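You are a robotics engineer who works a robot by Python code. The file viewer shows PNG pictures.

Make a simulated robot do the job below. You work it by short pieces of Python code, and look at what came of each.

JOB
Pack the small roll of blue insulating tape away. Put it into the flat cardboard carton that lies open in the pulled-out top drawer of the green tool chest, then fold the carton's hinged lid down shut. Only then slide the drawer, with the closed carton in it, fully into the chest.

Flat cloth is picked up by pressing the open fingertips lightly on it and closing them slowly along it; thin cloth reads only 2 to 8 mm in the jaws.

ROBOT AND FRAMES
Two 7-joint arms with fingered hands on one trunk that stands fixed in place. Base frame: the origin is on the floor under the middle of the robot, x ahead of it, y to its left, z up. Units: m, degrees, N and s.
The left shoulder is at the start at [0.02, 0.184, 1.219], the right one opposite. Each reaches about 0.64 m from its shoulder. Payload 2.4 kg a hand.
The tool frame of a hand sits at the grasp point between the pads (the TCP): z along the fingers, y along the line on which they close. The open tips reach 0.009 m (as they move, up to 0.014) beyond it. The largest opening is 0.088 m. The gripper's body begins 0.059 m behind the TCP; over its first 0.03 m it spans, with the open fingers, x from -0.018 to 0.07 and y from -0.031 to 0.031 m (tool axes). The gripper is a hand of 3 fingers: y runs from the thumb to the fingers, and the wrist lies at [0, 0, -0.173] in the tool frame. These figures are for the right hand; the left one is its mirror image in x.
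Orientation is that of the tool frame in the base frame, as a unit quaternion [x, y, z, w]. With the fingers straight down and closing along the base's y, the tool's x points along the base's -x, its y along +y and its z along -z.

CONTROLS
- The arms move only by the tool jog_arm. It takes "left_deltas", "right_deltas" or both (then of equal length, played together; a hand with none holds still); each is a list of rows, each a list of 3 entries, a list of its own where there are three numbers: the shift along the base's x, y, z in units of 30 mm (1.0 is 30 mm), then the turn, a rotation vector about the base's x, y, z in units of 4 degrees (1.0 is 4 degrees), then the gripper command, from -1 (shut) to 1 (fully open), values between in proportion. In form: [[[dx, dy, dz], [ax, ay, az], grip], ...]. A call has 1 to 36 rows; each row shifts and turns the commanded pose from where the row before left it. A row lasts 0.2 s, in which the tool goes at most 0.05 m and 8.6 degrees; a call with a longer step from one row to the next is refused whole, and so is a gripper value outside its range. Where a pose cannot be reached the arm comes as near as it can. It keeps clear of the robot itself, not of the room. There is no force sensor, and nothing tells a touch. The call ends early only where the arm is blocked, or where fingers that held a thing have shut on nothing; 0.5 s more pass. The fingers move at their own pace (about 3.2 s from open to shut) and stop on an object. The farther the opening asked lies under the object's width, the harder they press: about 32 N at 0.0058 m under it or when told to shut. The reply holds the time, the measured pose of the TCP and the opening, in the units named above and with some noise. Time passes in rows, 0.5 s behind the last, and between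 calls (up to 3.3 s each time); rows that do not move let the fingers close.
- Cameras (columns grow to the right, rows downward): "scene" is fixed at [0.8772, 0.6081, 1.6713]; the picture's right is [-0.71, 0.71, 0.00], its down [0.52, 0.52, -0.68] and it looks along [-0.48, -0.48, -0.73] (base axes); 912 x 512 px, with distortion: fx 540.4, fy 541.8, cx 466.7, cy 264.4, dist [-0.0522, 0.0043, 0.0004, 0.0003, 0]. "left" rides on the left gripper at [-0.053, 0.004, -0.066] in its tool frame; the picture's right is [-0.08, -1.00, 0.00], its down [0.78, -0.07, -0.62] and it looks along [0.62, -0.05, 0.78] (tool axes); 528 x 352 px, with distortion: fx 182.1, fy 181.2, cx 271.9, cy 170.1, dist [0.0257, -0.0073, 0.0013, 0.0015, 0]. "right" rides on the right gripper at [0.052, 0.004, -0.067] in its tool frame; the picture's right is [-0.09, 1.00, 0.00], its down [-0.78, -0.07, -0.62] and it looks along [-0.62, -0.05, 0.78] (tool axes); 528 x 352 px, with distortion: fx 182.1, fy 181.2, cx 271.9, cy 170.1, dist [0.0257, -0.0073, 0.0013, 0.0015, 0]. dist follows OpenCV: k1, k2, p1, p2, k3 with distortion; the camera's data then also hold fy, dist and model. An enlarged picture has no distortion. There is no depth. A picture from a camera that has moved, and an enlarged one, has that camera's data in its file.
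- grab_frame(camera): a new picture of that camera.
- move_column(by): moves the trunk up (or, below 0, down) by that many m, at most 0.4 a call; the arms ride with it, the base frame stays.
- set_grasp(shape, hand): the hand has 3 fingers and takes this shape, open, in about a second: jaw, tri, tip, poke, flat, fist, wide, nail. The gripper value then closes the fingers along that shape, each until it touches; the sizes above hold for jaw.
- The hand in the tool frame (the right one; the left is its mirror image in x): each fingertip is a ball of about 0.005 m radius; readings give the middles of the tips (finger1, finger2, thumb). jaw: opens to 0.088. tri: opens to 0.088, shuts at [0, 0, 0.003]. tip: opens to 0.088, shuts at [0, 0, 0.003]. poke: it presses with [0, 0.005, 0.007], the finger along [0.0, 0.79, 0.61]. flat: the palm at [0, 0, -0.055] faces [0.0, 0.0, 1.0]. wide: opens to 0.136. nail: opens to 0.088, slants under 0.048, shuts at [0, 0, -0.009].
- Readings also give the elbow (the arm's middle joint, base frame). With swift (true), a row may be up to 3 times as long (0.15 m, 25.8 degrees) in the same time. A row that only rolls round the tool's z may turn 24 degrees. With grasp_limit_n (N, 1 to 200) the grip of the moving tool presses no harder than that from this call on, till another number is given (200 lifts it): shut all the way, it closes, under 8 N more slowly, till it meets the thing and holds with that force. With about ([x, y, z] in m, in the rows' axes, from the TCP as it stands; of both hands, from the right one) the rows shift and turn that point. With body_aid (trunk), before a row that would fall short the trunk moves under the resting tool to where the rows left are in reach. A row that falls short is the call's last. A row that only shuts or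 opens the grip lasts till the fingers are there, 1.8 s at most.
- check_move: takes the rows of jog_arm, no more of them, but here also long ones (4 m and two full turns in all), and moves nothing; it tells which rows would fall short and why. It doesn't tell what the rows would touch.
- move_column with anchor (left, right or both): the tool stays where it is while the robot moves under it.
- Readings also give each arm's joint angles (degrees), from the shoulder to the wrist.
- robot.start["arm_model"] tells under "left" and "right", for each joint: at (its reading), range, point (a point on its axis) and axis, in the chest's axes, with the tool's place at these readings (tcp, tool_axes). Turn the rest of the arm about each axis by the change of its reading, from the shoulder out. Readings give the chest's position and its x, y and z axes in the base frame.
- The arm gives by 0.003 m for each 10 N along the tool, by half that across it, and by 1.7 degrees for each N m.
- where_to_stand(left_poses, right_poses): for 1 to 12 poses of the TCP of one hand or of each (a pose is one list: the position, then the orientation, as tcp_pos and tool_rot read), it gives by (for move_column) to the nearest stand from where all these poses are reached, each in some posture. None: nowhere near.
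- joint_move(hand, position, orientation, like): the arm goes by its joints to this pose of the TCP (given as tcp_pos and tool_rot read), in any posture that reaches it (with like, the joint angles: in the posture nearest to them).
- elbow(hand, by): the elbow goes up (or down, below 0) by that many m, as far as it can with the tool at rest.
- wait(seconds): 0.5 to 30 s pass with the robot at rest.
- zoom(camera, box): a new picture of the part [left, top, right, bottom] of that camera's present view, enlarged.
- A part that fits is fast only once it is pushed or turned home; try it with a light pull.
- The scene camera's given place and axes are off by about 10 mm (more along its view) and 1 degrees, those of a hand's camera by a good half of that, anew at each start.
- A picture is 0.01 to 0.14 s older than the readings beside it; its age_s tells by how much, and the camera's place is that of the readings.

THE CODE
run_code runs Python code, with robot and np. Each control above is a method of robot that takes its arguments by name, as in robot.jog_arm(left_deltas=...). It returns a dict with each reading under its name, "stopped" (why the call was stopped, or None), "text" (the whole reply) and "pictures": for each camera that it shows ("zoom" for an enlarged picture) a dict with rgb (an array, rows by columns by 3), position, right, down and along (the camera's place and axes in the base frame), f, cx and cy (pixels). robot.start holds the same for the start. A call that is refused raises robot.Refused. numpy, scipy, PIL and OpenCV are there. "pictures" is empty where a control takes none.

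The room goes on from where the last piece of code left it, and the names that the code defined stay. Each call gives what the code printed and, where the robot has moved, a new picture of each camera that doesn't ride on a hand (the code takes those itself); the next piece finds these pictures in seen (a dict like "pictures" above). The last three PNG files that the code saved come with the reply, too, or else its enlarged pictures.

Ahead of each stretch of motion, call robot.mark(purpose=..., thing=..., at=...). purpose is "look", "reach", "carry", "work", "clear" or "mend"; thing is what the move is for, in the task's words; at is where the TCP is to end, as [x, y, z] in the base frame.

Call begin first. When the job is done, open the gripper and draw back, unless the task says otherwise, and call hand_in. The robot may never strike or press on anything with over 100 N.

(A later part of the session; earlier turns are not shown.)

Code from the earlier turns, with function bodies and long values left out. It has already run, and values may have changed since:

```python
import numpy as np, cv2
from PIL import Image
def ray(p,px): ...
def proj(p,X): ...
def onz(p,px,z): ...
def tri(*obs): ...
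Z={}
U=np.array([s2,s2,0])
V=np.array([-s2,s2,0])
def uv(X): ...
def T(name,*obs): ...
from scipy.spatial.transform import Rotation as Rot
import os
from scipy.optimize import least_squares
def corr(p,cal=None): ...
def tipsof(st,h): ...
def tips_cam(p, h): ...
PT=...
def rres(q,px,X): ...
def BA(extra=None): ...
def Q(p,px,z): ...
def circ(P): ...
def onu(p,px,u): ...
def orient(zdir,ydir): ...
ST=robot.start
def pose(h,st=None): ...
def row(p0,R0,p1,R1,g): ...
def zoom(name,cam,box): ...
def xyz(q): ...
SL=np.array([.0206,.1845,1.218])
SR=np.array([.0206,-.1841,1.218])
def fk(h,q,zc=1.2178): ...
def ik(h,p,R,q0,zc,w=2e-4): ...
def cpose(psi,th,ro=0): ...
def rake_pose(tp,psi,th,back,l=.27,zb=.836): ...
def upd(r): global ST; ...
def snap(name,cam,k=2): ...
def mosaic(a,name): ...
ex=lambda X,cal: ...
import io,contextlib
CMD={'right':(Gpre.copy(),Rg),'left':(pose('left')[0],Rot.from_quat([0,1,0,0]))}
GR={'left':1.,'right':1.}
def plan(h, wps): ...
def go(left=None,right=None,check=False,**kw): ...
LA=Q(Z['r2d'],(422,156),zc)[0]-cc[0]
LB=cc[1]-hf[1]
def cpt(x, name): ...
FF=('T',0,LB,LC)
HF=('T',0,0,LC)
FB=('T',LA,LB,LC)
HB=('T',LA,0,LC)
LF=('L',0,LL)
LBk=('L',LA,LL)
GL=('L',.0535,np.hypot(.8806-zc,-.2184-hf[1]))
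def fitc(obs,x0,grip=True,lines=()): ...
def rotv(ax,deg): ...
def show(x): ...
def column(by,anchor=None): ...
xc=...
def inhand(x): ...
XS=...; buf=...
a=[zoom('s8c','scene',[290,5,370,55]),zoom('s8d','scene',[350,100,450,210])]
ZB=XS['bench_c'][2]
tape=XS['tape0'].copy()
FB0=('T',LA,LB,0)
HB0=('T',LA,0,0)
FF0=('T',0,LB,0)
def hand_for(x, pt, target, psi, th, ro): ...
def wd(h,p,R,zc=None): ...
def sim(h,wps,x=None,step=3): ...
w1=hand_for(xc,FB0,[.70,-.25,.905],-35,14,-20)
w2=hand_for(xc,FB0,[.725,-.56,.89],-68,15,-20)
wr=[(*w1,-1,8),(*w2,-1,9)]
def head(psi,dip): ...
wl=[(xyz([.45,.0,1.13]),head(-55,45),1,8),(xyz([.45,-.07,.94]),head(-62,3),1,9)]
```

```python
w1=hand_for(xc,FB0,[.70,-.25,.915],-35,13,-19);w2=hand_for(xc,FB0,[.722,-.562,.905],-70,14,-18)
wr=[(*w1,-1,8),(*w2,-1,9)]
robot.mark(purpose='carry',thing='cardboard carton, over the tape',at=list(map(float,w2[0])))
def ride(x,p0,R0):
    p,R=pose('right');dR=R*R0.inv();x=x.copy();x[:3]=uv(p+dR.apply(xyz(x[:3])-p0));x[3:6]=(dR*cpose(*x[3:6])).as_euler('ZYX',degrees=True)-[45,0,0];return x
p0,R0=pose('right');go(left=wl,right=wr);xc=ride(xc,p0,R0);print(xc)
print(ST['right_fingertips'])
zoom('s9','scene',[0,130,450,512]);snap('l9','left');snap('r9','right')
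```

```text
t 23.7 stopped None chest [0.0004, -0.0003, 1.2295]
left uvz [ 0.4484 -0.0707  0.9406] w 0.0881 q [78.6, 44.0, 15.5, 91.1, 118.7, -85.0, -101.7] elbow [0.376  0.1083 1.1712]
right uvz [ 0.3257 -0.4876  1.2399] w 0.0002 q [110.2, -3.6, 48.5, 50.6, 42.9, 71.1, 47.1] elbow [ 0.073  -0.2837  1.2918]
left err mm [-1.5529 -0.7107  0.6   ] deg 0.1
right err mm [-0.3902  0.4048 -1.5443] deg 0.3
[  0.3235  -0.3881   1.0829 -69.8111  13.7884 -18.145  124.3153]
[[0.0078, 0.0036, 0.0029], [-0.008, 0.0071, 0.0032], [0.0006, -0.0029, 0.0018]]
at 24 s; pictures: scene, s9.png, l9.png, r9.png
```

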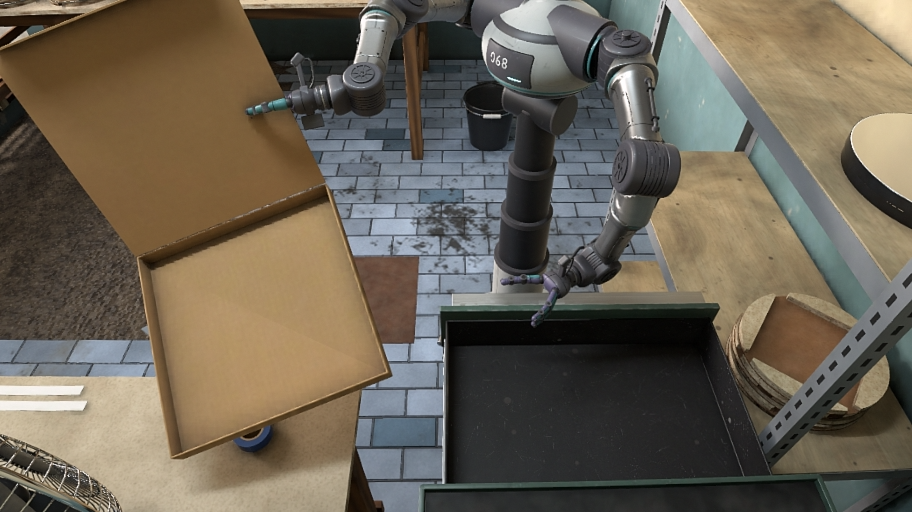

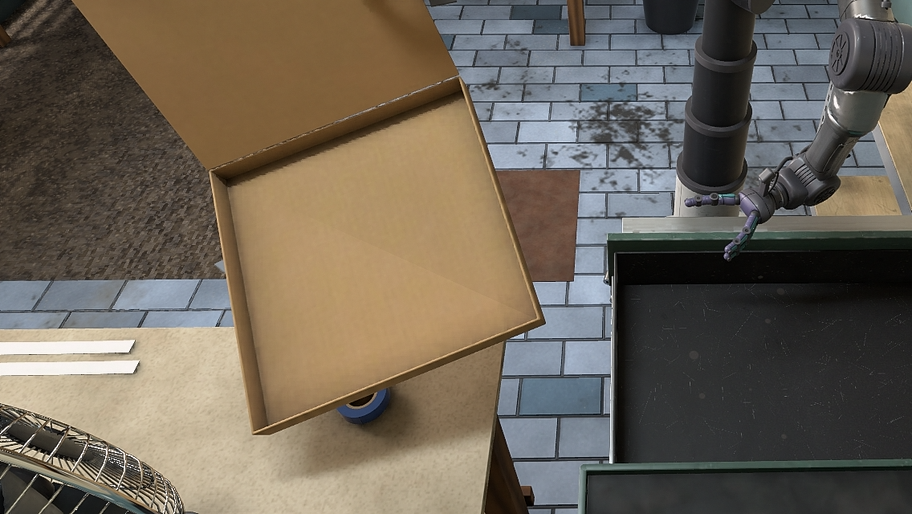

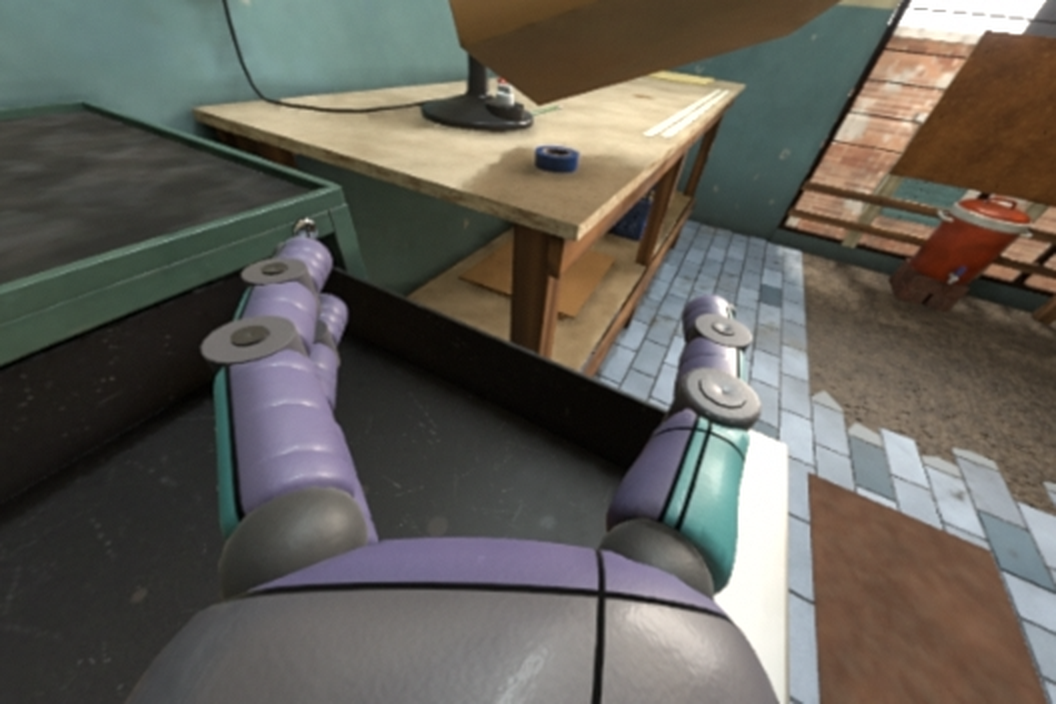

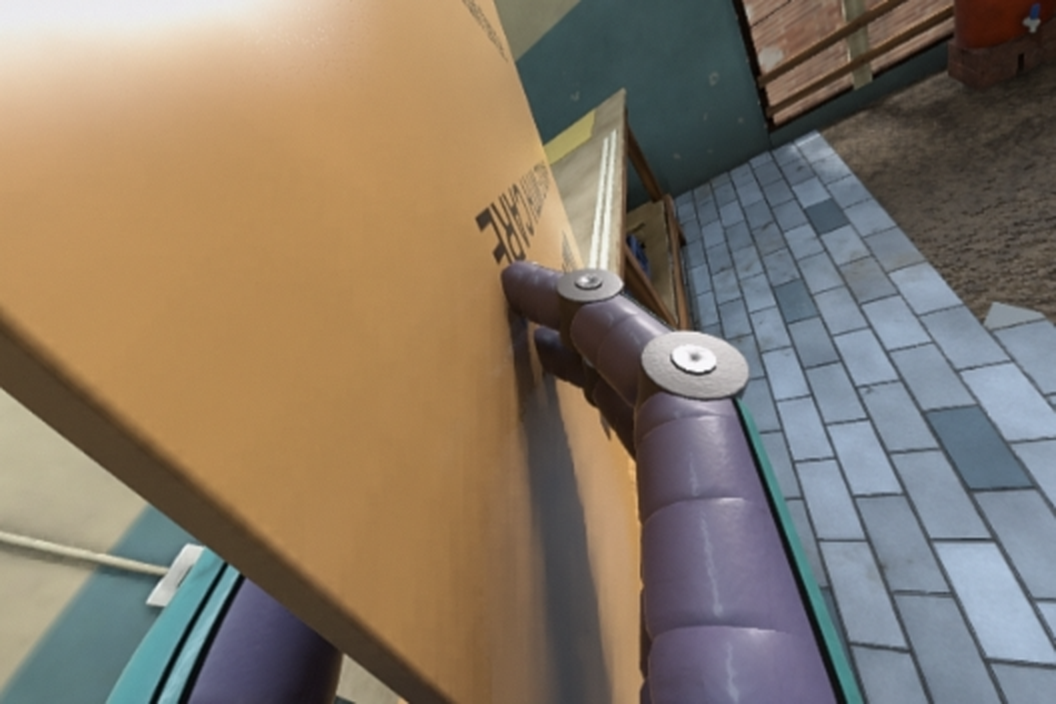

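```python
zoom('l9z','left',[225,20,325,125]);print(proj(corr(Z['l9z']),[XS['tape0'],XS['bench_c']]))
xc=fitc([(Z['s9'],(545,323),FF),(Z['s9'],(460,76),HF),(Z['s9'],(209,171),HB),(Z['s9'],(252,433),FB),(Z['l9'],(538/2,106/2),FB0),(Z['l9'],(462/2,46/2),FF0)],xc,lines=[(Z['s9'],(72,0),HB,LBk),(Z['s9'],(425,0),HF,LF)])
show(xc);inhand(xc)
for psi in [-64,-70,-76]:
  for th,ro in [(18,-18),(25,-12),(28,-4),(32,-4),(36,-4)]:
    e=np.array([np.cos(np.radians(psi)),np.sin(np.radians(psi)),0]);C=uv(tape)+e*.065;C[2]=ZB
    print(psi,th,ro,[wd('right',*hand_for(xc,('T',LA,l,0),C,psi,th,ro)) for l in [.25,.28]],end=' | ')
  print()
```

```text
[[276.7574 181.7633]
 [314.9489 307.226 ]]
fit [  0.3298  -0.3898   1.086  -73.1422  13.1137 -20.8722 127.7398] max res mm 4.7
hinge front [ 0.3298 -0.3898  1.086 ]
hinge far [ 0.4242 -0.7013  1.0102]
free front [ 0.6174 -0.2748  0.9715]
free far [ 0.7118 -0.5863  0.8956]
lid front [ 0.27   -0.492   1.4316]
lid far [ 0.3644 -0.8036  1.3558]
lid in tool frame, rotvec deg [ -1.0021  -9.8882 -15.0229]
-64 18 -18 [0.45, 0.437] | -64 25 -12 [0.466, 0.454] | -64 28 -4 [0.456, 0.444] | -64 32 -4 [0.476, 0.465] | -64 36 -4 [0.499, 0.488] | 
-70 18 -18 [0.449, 0.43] | -70 25 -12 [0.457, 0.44] | -70 28 -4 [0.443, 0.426] | -70 32 -4 [0.461, 0.444] | -70 36 -4 [0.481, 0.466] | 
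-76 18 -18 [0.455, 0.433] | -76 25 -12 [0.456, 0.434] | -76 28 -4 [0.439, 0.417] | -76 32 -4 [0.453, 0.432] | -76 36 -4 [0.47, 0.451] |
at 24 s; pictures: l9z.png
```

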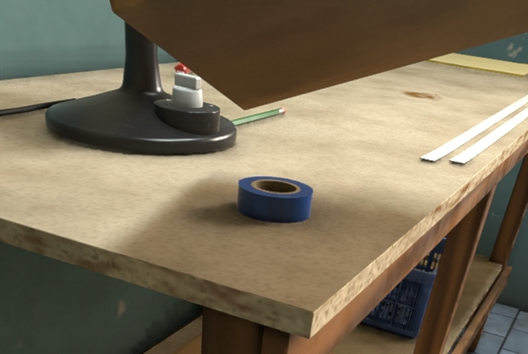

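```python
PT['tape0'].append((Z['l9z'],(275,186)));PT['bench_c'].append((Z['l9z'],(313,310)))
PT['strip1'].append((Z['l9z'],(462,163)));PT['strip2'].append((Z['l9z'],(420,158)))
ex2=lambda X,c:ex(X,c)+[(X['tape0'][2]-.019-X['bench_c'][2])/.001]
with contextlib.redirect_stdout(io.StringIO()) as buf: XS=BA(ex2)
print([l for l in buf.getvalue().replace('np.float64','').split('\n') if l.strip()[:4] in('benc','tape','left','stri')])
ZB=XS['bench_c'][2]
def hand_from(pt,target,psi,th,ro,phi,rv):
    x=np.array([0,0,0,psi,th,ro,phi],float);x[:3]=np.array(target)-uv(cpt(x,pt))
    ph=np.radians(phi);Rl_=cpose(psi,th,ro)*Rot.from_matrix(np.c_[[0,np.cos(ph),np.sin(ph)],[0,-np.sin(ph),np.cos(ph)],[1,0,0]])
    return cpt(x,GL),Rl_*Rot.from_rotvec(np.radians(rv)).inv()
def ev(psi): return np.array([np.cos(np.radians(psi)),np.sin(np.radians(psi)),0])
C=uv(tape)+ev(-72)*.07;C[2]=ZB+.002
wa=hand_for(xc,FB0,C+ev(18)*.055,-72,22,-21)
wb=hand_from(('T',LA,.275,0),C,-72,32,-2.5,120,[-2,-10,-5])
wr=[(*wa,-1,4),(*wb,-1,7)];sim('right',wr,xc,2);go(right=wr,check=True)
robot.mark(purpose='work',thing='blue tape (draw it near with the carton\'s edge)',at=list(map(float,wb[0])))
p0,R0=pose('right');go(right=wr);xc=ride(xc,p0,R0)
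print(ST['right_fingertips'])
zoom('s10','scene',[0,130,450,512]);zoom('l10','left',[210,10,390,130])
```

```text
[' strip1 [ 0.556  -0.8414  0.8427] [(0.8), (1.9), (2.3)]', ' strip2 [ 0.6033 -0.822   0.8424] [(0.2), (0.5), (1.8)]', ' bench_c [ 0.5352 -0.3505  0.8398] [(0.1), (0.8), (0.4), (1.5), (0.8), (0.9), (0.6)]', ' bench_b [ 1.1892 -0.35    0.8395] [(1.3), (0.8), (1.4), (0.9)]', ' tape0 [ 0.6438 -0.5152  0.8587] [(0.2), (0.5), (1.4)]', 'left [ 5.3492  8.2044 -6.1703] [-0.1395  0.7758  0.1203]']
1 [ 0.337 -0.507  1.228] 0.456 [104.  -7.  51.  33.  47.  62.  37.] 0.0 FB[ 0.715 -0.576  0.868] FF[ 0.62  -0.272  0.97 ] HB[ 0.431 -0.702  0.98 ] LB[ 0.381 -0.831  1.319]
3 [ 0.347 -0.527  1.215] 0.474 [ 96. -12.  63.  13.  43.  53.  23.] 0.009 FB[ 0.717 -0.565  0.842] FF[ 0.622 -0.27   0.967] HB[ 0.438 -0.702  0.951] LB[ 0.397 -0.855  1.281]
5 [ 0.332 -0.533  1.193] 0.465 [ 94. -10.  67.  13.  42.  53.  21.] 0.002 FB[ 0.698 -0.554  0.815] FF[ 0.604 -0.266  0.955] HB[ 0.42  -0.696  0.921] LB[ 0.382 -0.865  1.243]
7 [ 0.317 -0.54   1.172] 0.457 [96. -0. 66. 31. 40. 58. 28.] 0.0 FB[ 0.678 -0.544  0.789] FF[ 0.587 -0.262  0.943] HB[ 0.401 -0.69   0.892] LB[ 0.367 -0.874  1.206]
9 [ 0.302 -0.547  1.151] 0.451 [96.  5. 66. 39. 40. 60. 31.] 0.0 FB[ 0.659 -0.533  0.764] FF[ 0.57  -0.259  0.932] HB[ 0.382 -0.684  0.863] LB[ 0.352 -0.882  1.169]
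10 [ 0.295 -0.55   1.141] 0.448 [95.  8. 66. 42. 40. 60. 32.] 0.0 FB[ 0.649 -0.528  0.751] FF[ 0.561 -0.257  0.927] HB[ 0.373 -0.68   0.849] LB[ 0.344 -0.885  1.15 ]
right hand would fall short: row 4 (row 4: the arm is stretched; short by 0.014 m and 2.0 degrees; another posture of the arm reaches the last pose; with body_aid the robot looks for a place from which the rows are in reach)
right fingertips at the last pose, as now bent (base frame): [[0.598, -0.189, 1.144], [0.595, -0.182, 1.129], [0.601, -0.18, 1.14]]
t 24.9 stopped None chest [0.0001, 0.0002, 1.2298]
left uvz [ 0.4489 -0.0706  0.9406] w 0.0881 q [78.6, 44.0, 15.5, 91.1, 118.8, -84.9, -101.7] elbow [0.377  0.1139 1.1717]
right uvz [ 0.3398 -0.5166  1.2206] w 0.0002 q [96.9, -14.9, 42.8, 11.3, 60.6, 53.2, 25.6] elbow [ 0.0976 -0.249   1.236 ]
right err mm [44.8435 33.6465 80.0172] deg 12.2
[[0.0079, 0.0036, 0.0016], [-0.008, 0.0071, 0.0032], [0.0006, -0.0029, 0.0018]]
at 25 s; pictures: scene, s10.png, l10.png
```

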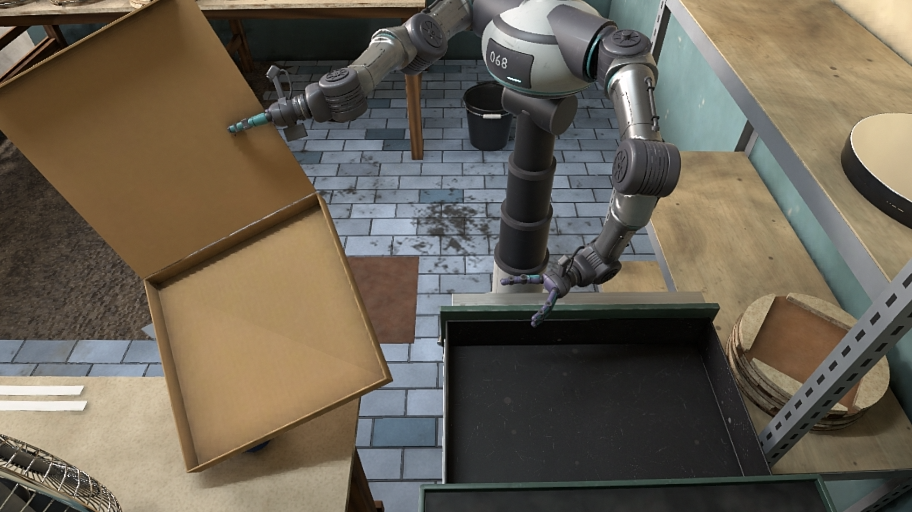

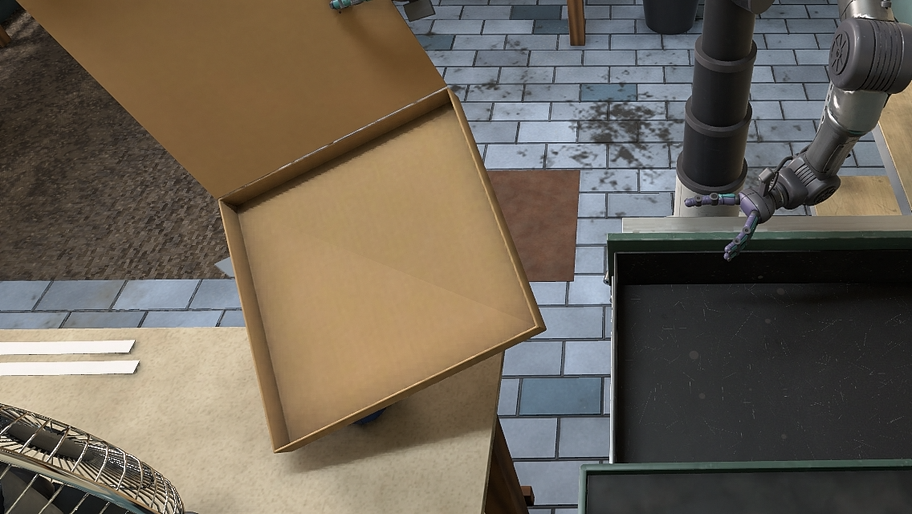

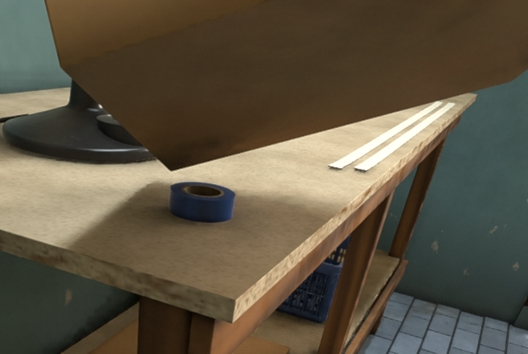

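```python
print(ST['text'][:600])
CMD['right']=pose('right')
def go(left=None,right=None,check=False,**kw):
    a={};ends={}
    for h,w in [('left',left),('right',right)]:
        if w: rows,e,g=plan(h,w);a[h+'_deltas']=rows;ends[h]=(e,g)
    n=max(len(v) for v in a.values())
    for k_,v in a.items():
        while len(v)<n: v.append([[0,0,0],[0,0,0],v[-1][2]])
    t=robot.check_move(**a)['text']
    if check: print(t);return
    if 'fall short' in t: raise RuntimeError(t)
    r=upd(robot.jog_arm(**a,**kw))
    for h,(e,g) in ends.items():
        p,R=pose(h);GR[h]=g;bad=r['stopped'] or np.linalg.norm(p-e[0])>.008;CMD[h]=(p,R) if bad else e
        print(h,'err mm',uv(p-e[0])*1000,'deg',np.degrees((R*e[1].inv()).magnitude()).round(1))
        if bad: print(r['text'])
    return r
xc=fitc([(Z['s10'],(546,329),FF),(Z['s10'],(449,87),HF),(Z['s10'],(219,200),HB),(Z['s10'],(274,451),FB),(Z['l10'],(169,171),FB0),(Z['l10'],(61,67),FF0)],xc,lines=[(Z['s10'],(41,0),HB,LBk),(Z['s10'],(394,0),HF,LF)])
show(xc);inhand(xc)
wr=[(*wb,-1,8)];sim('right',wr,xc,2);go(right=wr,check=True)
```

```text
clock: 24.9
left_tcp_pos: [0.3674, 0.2675, 0.9406]
left_tool_rot: [0.108, 0.717, -0.103, 0.681]
left_grip_width: 0.0881
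left_shape: jaw
left_fingertips: [[-0.0084, 0.0491, 0.0025], [0.008, 0.05, 0.0023], [0.0004, -0.0493, 0.0031]]
left_joint angles: [78.6, 44.0, 15.5, 91.1, 118.8, -84.9, -101.7]
left_elbow: [0.186, 0.3471, 1.1717]
right_tcp_pos: [0.6056, -0.125, 1.2206]
right_tool_rot: [0.659, -0.392, 0.642, -0.001]
right_grip_width: 0.0002
right_shape: jaw
right_fingertips: [[0.0079, 0.0036, 0.0016], [-0.008, 0.0071, 0.0032], [0.0006, -0.0029, 0.0018]]
right_joint angles: [96.9, -14.9, 42.8, 
fit [  0.3392  -0.4007   1.0787 -73.2352  19.0557 -22.0971 131.2729] max res mm 6.1
hinge front [ 0.3392 -0.4007  1.0787]
hinge far [ 0.4303 -0.7032  0.9696]
free front [ 0.6204 -0.2736  0.9613]
free far [ 0.7116 -0.5761  0.8522]
lid front [ 0.2772 -0.5388  1.4099]
lid far [ 0.3683 -0.8414  1.3007]
lid in tool frame, rotvec deg [ -1.6526  -9.1031 -12.2447]
1 [ 0.329 -0.525  1.201] 0.457 [ 92. -16.  41.   2.  67.  50.  19.] 0.003 FB[ 0.696 -0.565  0.825] FF[ 0.606 -0.269  0.951] HB[ 0.416 -0.698  0.939] LB[ 0.358 -0.853  1.264]
3 [ 0.317 -0.533  1.181] 0.453 [ 91. -15.  31.   2.  81.  49.  17.] 0.007 FB[ 0.679 -0.554  0.799] FF[ 0.591 -0.264  0.94 ] HB[ 0.401 -0.693  0.909] LB[ 0.348 -0.865  1.226]
5 [ 0.306 -0.542  1.161] 0.45 [ 89. -13.  14.   2. 100.  48.  15.] 0.009 FB[ 0.663 -0.542  0.773] FF[ 0.577 -0.261  0.931] HB[ 0.387 -0.687  0.881] LB[ 0.337 -0.875  1.189]
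7 [ 0.295 -0.55   1.141] 0.448 [ 88. -11.  -3.   2. 121.  46.  13.] 0.011 FB[ 0.647 -0.53   0.749] FF[ 0.563 -0.257  0.922] HB[ 0.372 -0.681  0.852] LB[ 0.327 -0.884  1.151]
every row is in reach
right fingertips at the last pose, as now bent (base frame): [[0.597, -0.187, 1.145], [0.595, -0.181, 1.13], [0.6, -0.179, 1.141]]
at 25 s; pictures: scene
```

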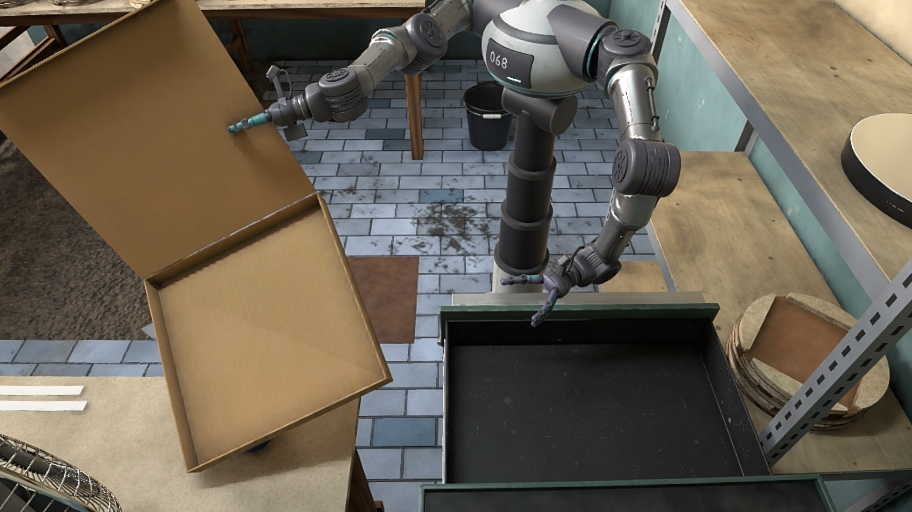

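```python
def lidR(x):
    ph=np.radians(x[6]);return cpose(*x[3:6])*Rot.from_matrix(np.c_[[0,np.cos(ph),np.sin(ph)],[0,-np.sin(ph),np.cos(ph)],[1,0,0]])
def fit2(obs,x0,lines=(),phi=None,gs=.01,setgl=True):
    global GL
    def gl(x): return lidR(x).inv().apply(pose('right')[0]-cpt(x,HF))
    def f(x):
        r=[]
        for p,px,n in obs: r+=list(rres(corr(p),px,cpt(x,n))[0]/.0015)
        for p,px,n1,n2 in lines:
            o,v=ray(corr(p),px);a=cpt(x,n1);n=np.cross(v,cpt(x,n2)-a);r.append((a-o)@n/np.linalg.norm(n)/.0015)
        if gs: g=gl(x);r+=[(g[0]-GL[2])/gs,g[1]/.002,(g[2]-GL[1])/gs]
        if phi: r.append((x[6]-phi)/1.)
        r+=list((x[3:]-np.array(x0[3:]))/30)
        return np.array(r)
    s=least_squares(f,np.array(x0,float),x_scale=[.01]*3+[1]*4);g=gl(s.x)
    print('fit',s.x,'max res mm',(np.abs(s.fun).max()*1.5).round(1),'grip on lid (h,n,depth)',g,'was',GL)
    if setgl and gs: GL=('L',g[2],g[0])
    return s.x
fit2([(Z['s8'],(581,242),FF),(Z['s8'],(382,196),HF),(Z['s8'],(363,419),HB),(Z['s8'],(608,451),FB),(Z['s8'],(198,276),LBk),(Z['s8c'],(355,141),LF),(Z['l8'],(578/2,250/2),FF)],[.34,-.26,1.06,-2,12,-20,125],gs=None)
xc=fit2([(Z['s10'],(546,329),FF),(Z['s10'],(449,87),HF),(Z['s10'],(219,200),HB),(Z['s10'],(274,451),FB),(Z['l10'],(169,171),FB0),(Z['l10'],(61,67),FF0)],xc,lines=[(Z['s10'],(41,0),HB,LBk),(Z['s10'],(394,0),HF,LF),(Z['l10'],(500,85),FB0,HB0)])
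show(xc);inhand(xc)
zoom('s10g','scene',[200,60,350,200]);snap('r10','right')
```

```text
fit [  0.3396  -0.2587   1.0622  -1.7764  12.1196 -19.6692 124.5013] max res mm 2.2 grip on lid (h,n,depth) [ 0.1906  0.2275 -0.0252] was ('L', 0.0535, np.float64(0.14940483515558517))
fit [  0.3368  -0.3998   1.0752 -73.3686  19.1979 -21.3292 129.8078] max res mm 4.7 grip on lid (h,n,depth) [ 0.1502 -0.0055  0.0587] was ('L', 0.0535, np.float64(0.14940483515558517))
hinge front [ 0.3368 -0.3998  1.0752]
hinge far [ 0.4272 -0.7022  0.9653]
free front [ 0.6202 -0.2739  0.9618]
free far [ 0.7106 -0.5764  0.8519]
lid front [ 0.2782 -0.538   1.4075]
lid far [ 0.3686 -0.8405  1.2976]
lid in tool frame, rotvec deg [ -1.7753  -9.1903 -12.9088]
at 25 s; pictures: s10g.png, r10.png
```

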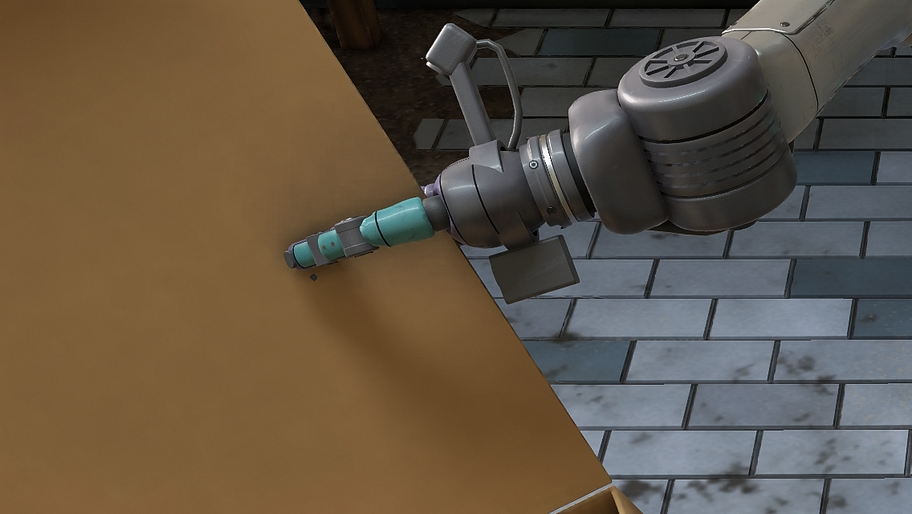

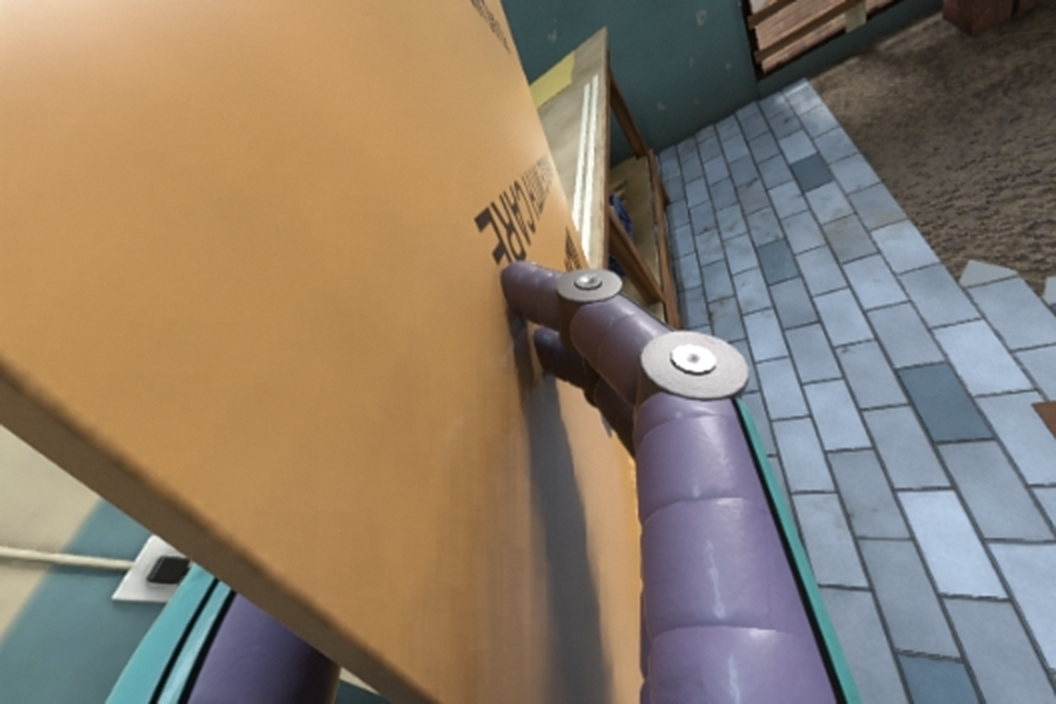

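```python
GL=('L',.055,.15)
p0,R0=pose('right');go(right=wr);xc=ride(xc,p0,R0)
print(ST['right_fingertips'])
zoom('s11','scene',[0,130,450,512]);zoom('l11','left',[210,10,390,130]);snap('r11','right')
```

```text
t 27.1 stopped None chest [0.0, -0.0, 1.23]
left uvz [ 0.4487 -0.0706  0.9407] w 0.0881 q [78.6, 44.0, 15.5, 91.1, 118.8, -84.9, -101.7] elbow [0.377  0.1139 1.1717]
right uvz [ 0.2939 -0.5498  1.1402] w 0.0002 q [102.3, 2.7, 42.0, 42.7, 59.5, 52.9, 38.9] elbow [ 0.0564 -0.3098  1.2644]
right err mm [-1.0477  0.4832 -0.3828] deg 0.2
[[0.0087, 0.0041, 0.0026], [-0.0086, 0.0043, 0.002], [0.0006, -0.0029, 0.0018]]
at 27 s; pictures: scene, s11.png, l11.png, r11.png
```

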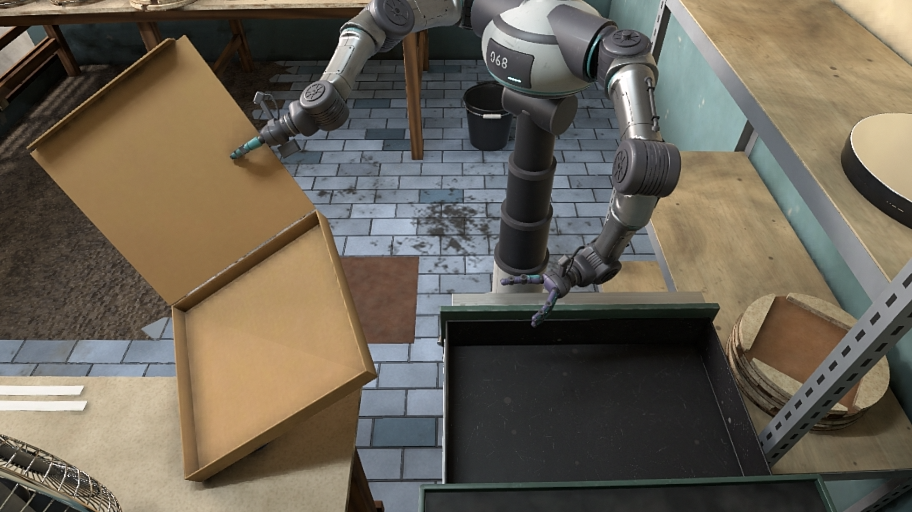

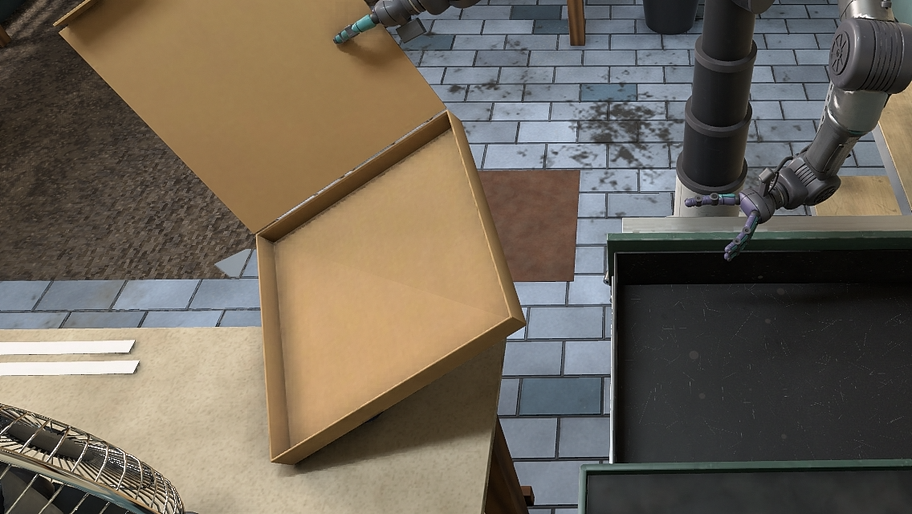

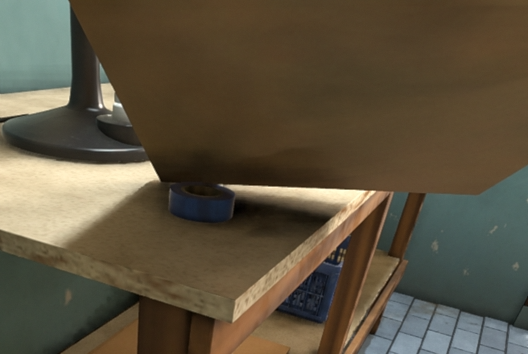

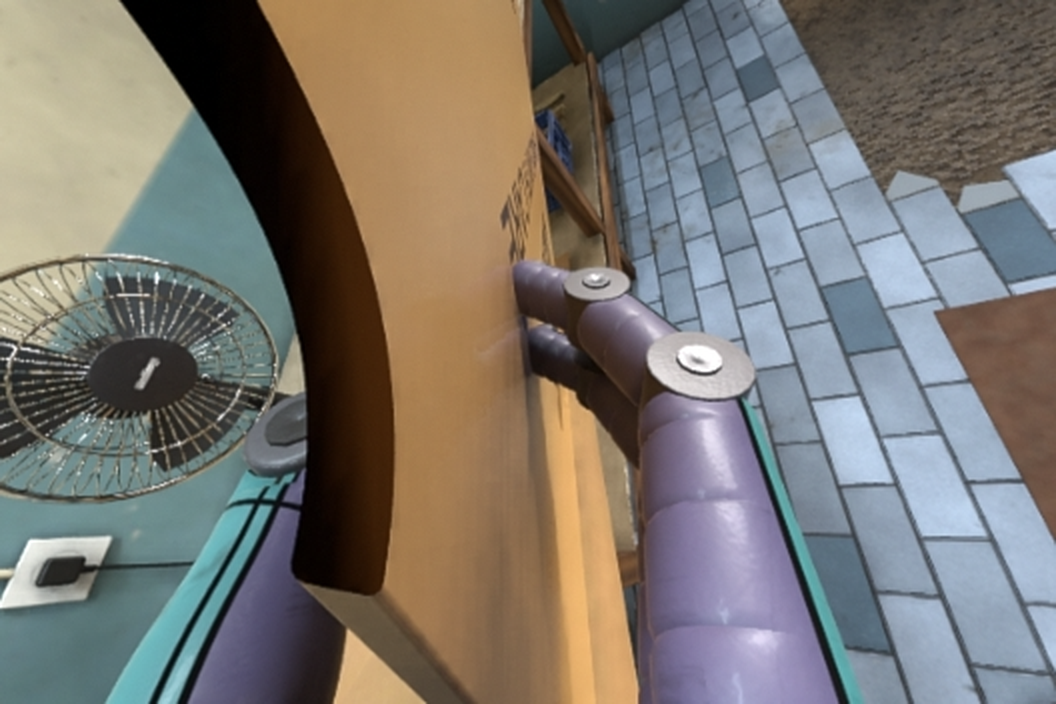

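```python
xc[5]=-2;xc[6]=120
xc=fit2([(Z['s11'],(511,317),FF),(Z['s11'],(446,110),HF),(Z['s11'],(256,234),HB),(Z['s11'],(271,461),FB),(Z['s11'],(294,464),FB0),(Z['s11'],(526,324),FF0),(Z['s11'],(59,33),LBk),(Z['l11'],(161,181),FB0),(Z['l11'],(480,195),HB0)],xc,setgl=False,gs=.003)
show(xc);inhand(xc)
def tapefit(p,t0,draw=None):
    rgb=p['rgb'].astype(float);m=((rgb[...,2]>rgb[...,0]*1.15+2)&(rgb[...,2]>rgb[...,1]*1.12)).astype(np.uint8)
    q=corr(p);a=np.linspace(0,2*np.pi,48,endpoint=False)
    def ring(t,z,r=.0305): return proj(q,np.array([xyz([t[0]+r*np.cos(b),t[1]+r*np.sin(b),z]) for b in a]))
    im=np.clip(rgb*1.8,0,255).astype(np.uint8);im=cv2.resize(im,None,fx=2,fy=2,interpolation=cv2.INTER_CUBIC)
    for z,r in [(ZB,.0305),(ZB+.019,.0305),(ZB+.019,.019)]:
        for px in ring(t0,z,r): cv2.circle(im,(int(round(px[0]*2+.5)),int(round(px[1]*2+.5))),1,(255,0,0),-1)
    Image.fromarray(im).save('tf.png')
zoom('l11z','left',[245,55,325,115]);os.remove('l11z.png');tapefit(Z['l11z'],uv(tape))
```

```text
fit [  0.3212  -0.4127   1.0203 -71.9912  27.1364  -5.7703 124.1469] max res mm 3.4 grip on lid (h,n,depth) [0.1484 0.0012 0.0538] was ('L', 0.055, 0.15)
hinge front [ 0.3212 -0.4127  1.0203]
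hinge far [ 0.4132 -0.6956  0.8678]
free front [ 0.629  -0.2967  0.9908]
free far [ 0.721  -0.5796  0.8383]
lid front [ 0.2177 -0.605   1.3146]
lid far [ 0.3096 -0.8879  1.1621]
lid in tool frame, rotvec deg [ 0.4815 -5.6338 -4.0365]
at 27 s; pictures: tf.png
```

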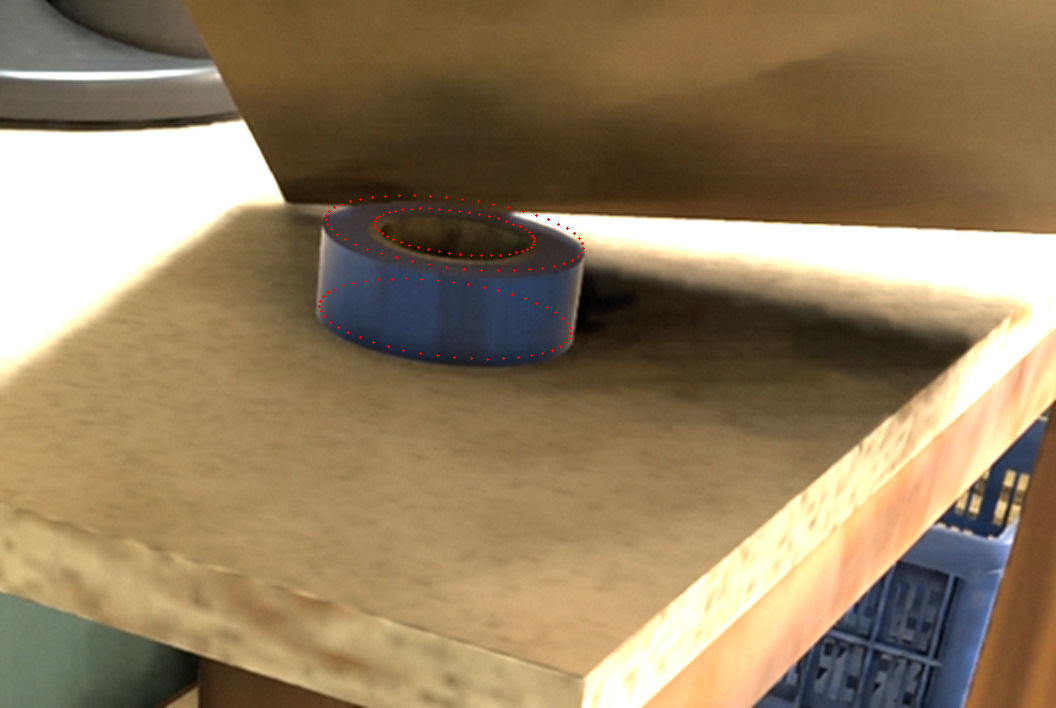

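```python
CP=('T',LA,.275,0)
C1=uv(cpt(xc,CP))+ev(123)*.06;C1[2]=ZB+.003
w=hand_from(CP,C1,-68,37,-4,120,[0,-4,-3]);print(uv(w[0]),wd('right',*w))
robot.mark(purpose='work',thing='blue tape (draw it near with the carton\'s edge)',at=list(map(float,w[0])))
p0,R0=pose('right');go(right=[(*w,-1,9)]);xc=ride(xc,p0,R0)
print(ST['right_fingertips'])
zoom('s12','scene',[0,130,450,512]);zoom('l12','left',[210,10,390,130]);zoom('l12z','left',[245,55,325,115]);os.remove('l12z.png');tapefit(Z['l12z'],uv(tape))
```

```text
[ 0.2821 -0.5724  1.1597] 0.455
t 29.5 stopped None chest [0.0, -0.0, 1.23]
left uvz [ 0.4487 -0.0706  0.9407] w 0.0881 q [78.6, 44.0, 15.5, 91.1, 118.8, -84.9, -101.7] elbow [0.377  0.1149 1.1697]
right uvz [ 0.2811 -0.5725  1.1595] w 0.0002 q [103.7, 8.3, 51.0, 35.3, 76.6, 47.6, 6.6] elbow [ 0.0436 -0.3198  1.2708]
right err mm [-0.919  -0.0314 -0.1599] deg 0.5
[[0.0075, 0.0054, 0.003], [-0.0086, 0.0043, 0.002], [0.0006, -0.0029, 0.0018]]
at 29 s; pictures: scene, s12.png, l12.png, tf.png
```

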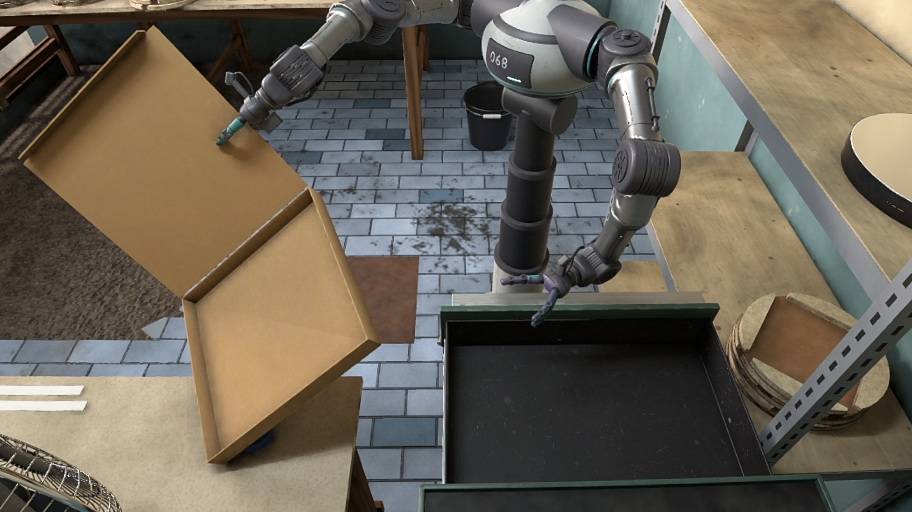

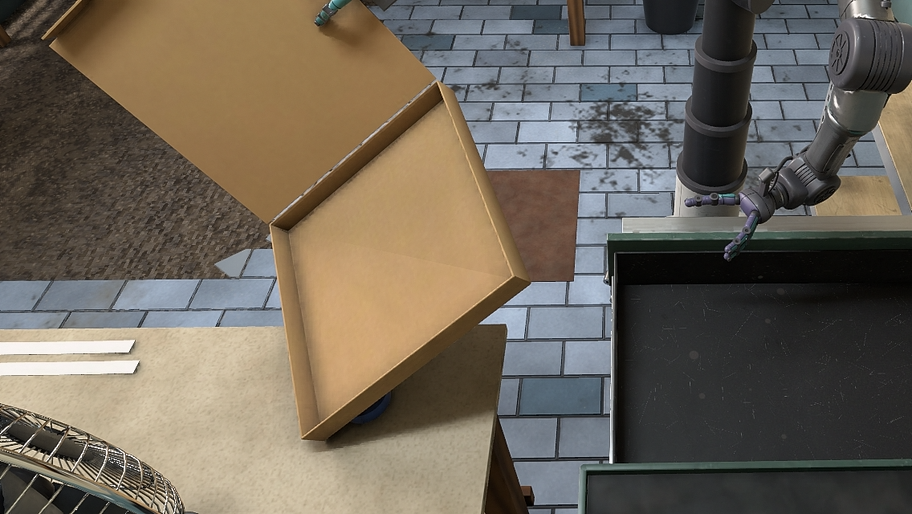

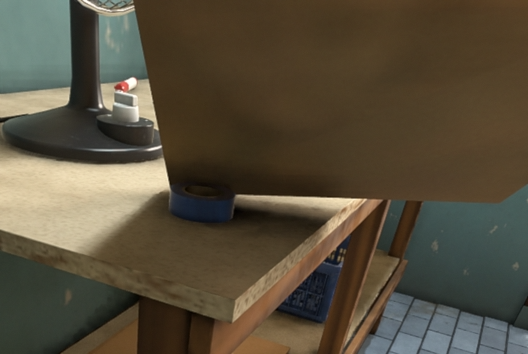

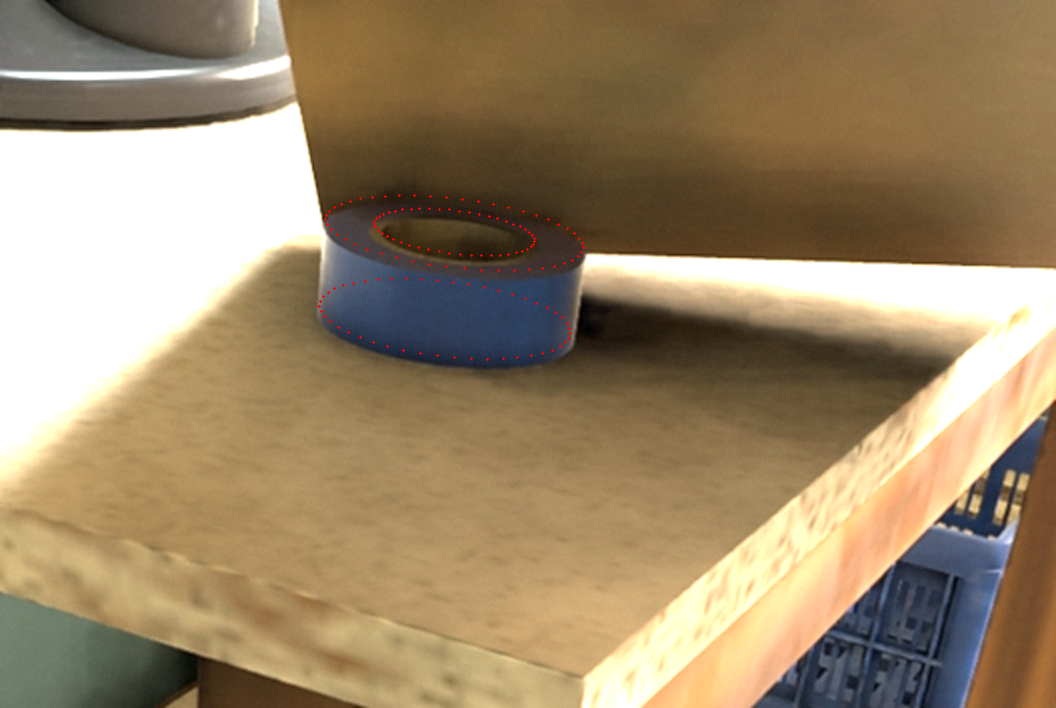

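```python
print('aimed',C1)
xc=fit2([(Z['s12'],(514,274),FF),(Z['s12'],(436,81),HF),(Z['s12'],(270,225),HB),(Z['s12'],(302,439),FB),(Z['s12'],(326,440),FB0),(Z['s12'],(531,283),FF0),(Z['s12'],(49,45),LBk),(Z['l12'],(501,203),HB0)],xc,lines=[(Z['l12'],(135,0),FB0,FF0),(Z['l12'],(169,180),FB0,FF0),(Z['l12'],(240,195),FB0,HB0)],setgl=False,gs=.003)
show(xc);inhand(xc);print('edge point',uv(cpt(xc,CP)))
def gap(x,t):
    Rc=cpose(*x[3:6]);n=Rc.apply([0,0,1]);d=n.copy();d[2]=0;d/=np.linalg.norm(d);rim=xyz([t[0],t[1],ZB+.019])+d*.0305
    loc=Rc.inv().apply(rim-xyz(x[:3]));print('rim: from far edge',round(LA-loc[0],4),'from free edge',round(LB-loc[1],4),'gap',round(-loc[2],4),'push dir',np.degrees(np.arctan2(-d@V,-d@U)).round(1),'slope',np.degrees(np.arccos(n[2])).round(1))
gap(xc,uv(tape))
```

```text
aimed [ 0.6368 -0.5487  0.8428]
fit [  0.2953  -0.4217   1.0537 -69.8357  33.9022  -6.1308 123.4945] max res mm 2.8 grip on lid (h,n,depth) [0.1487 0.0005 0.0544] was ('L', 0.055, 0.15)
hinge front [ 0.2953 -0.4217  1.0537]
hinge far [ 0.391  -0.6821  0.8672]
free front [ 0.5967 -0.29    1.0244]
free far [ 0.6924 -0.5505  0.8379]
lid front [ 0.2163 -0.6488  1.3304]
lid far [ 0.312  -0.9092  1.144 ]
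lid in tool frame, rotvec deg [-0.3517 -0.2524 -0.7433]
edge point [ 0.642  -0.5725  0.8428]
rim: from far edge 0.0282 from free edge 0.0284 gap -0.0031 push dir 121.1 slope 34.4
at 29 s; pictures: none, as the robot has not moved
```

```python
C2=uv(cpt(xc,CP))+ev(113)*.055;C2[2]=ZB+.002
w=hand_from(CP,C2,-69,38,-5.5,121,[-.5,1,-.5]);print(uv(w[0]),wd('right',*w))
robot.mark(purpose='work',thing='blue tape (draw it near with the carton\'s edge)',at=list(map(float,w[0])))
p0,R0=pose('right');go(right=[(*w,-1,7)]);xc=ride(xc,p0,R0)
print(ST['right_fingertips'])
zoom('s13','scene',[0,130,450,512]);zoom('l13','left',[210,10,390,130]);zoom('l13z','left',[245,55,325,115]);os.remove('l13z.png');tapefit(Z['l13z'],uv(tape))
```

```text
[ 0.2715 -0.548   1.1666] 0.439
t 31.2 stopped None chest [-0.0001, -0.0001, 1.23]
left uvz [ 0.4486 -0.0707  0.9407] w 0.0881 q [78.6, 44.0, 15.5, 91.1, 118.8, -84.9, -101.7] elbow [0.377  0.1149 1.1697]
right uvz [ 0.2702 -0.5472  1.1671] w 0.0002 q [110.8, 14.2, 51.9, 50.9, 78.5, 52.1, 7.4] elbow [ 0.0173 -0.3318  1.2965]
right err mm [-1.3011  0.7928  0.5067] deg 0.4
[[0.0079, 0.0051, 0.0022], [-0.0081, 0.0049, 0.0027], [0.0006, -0.0029, 0.0018]]
at 31 s; pictures: scene, s13.png, l13.png, tf.png
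```

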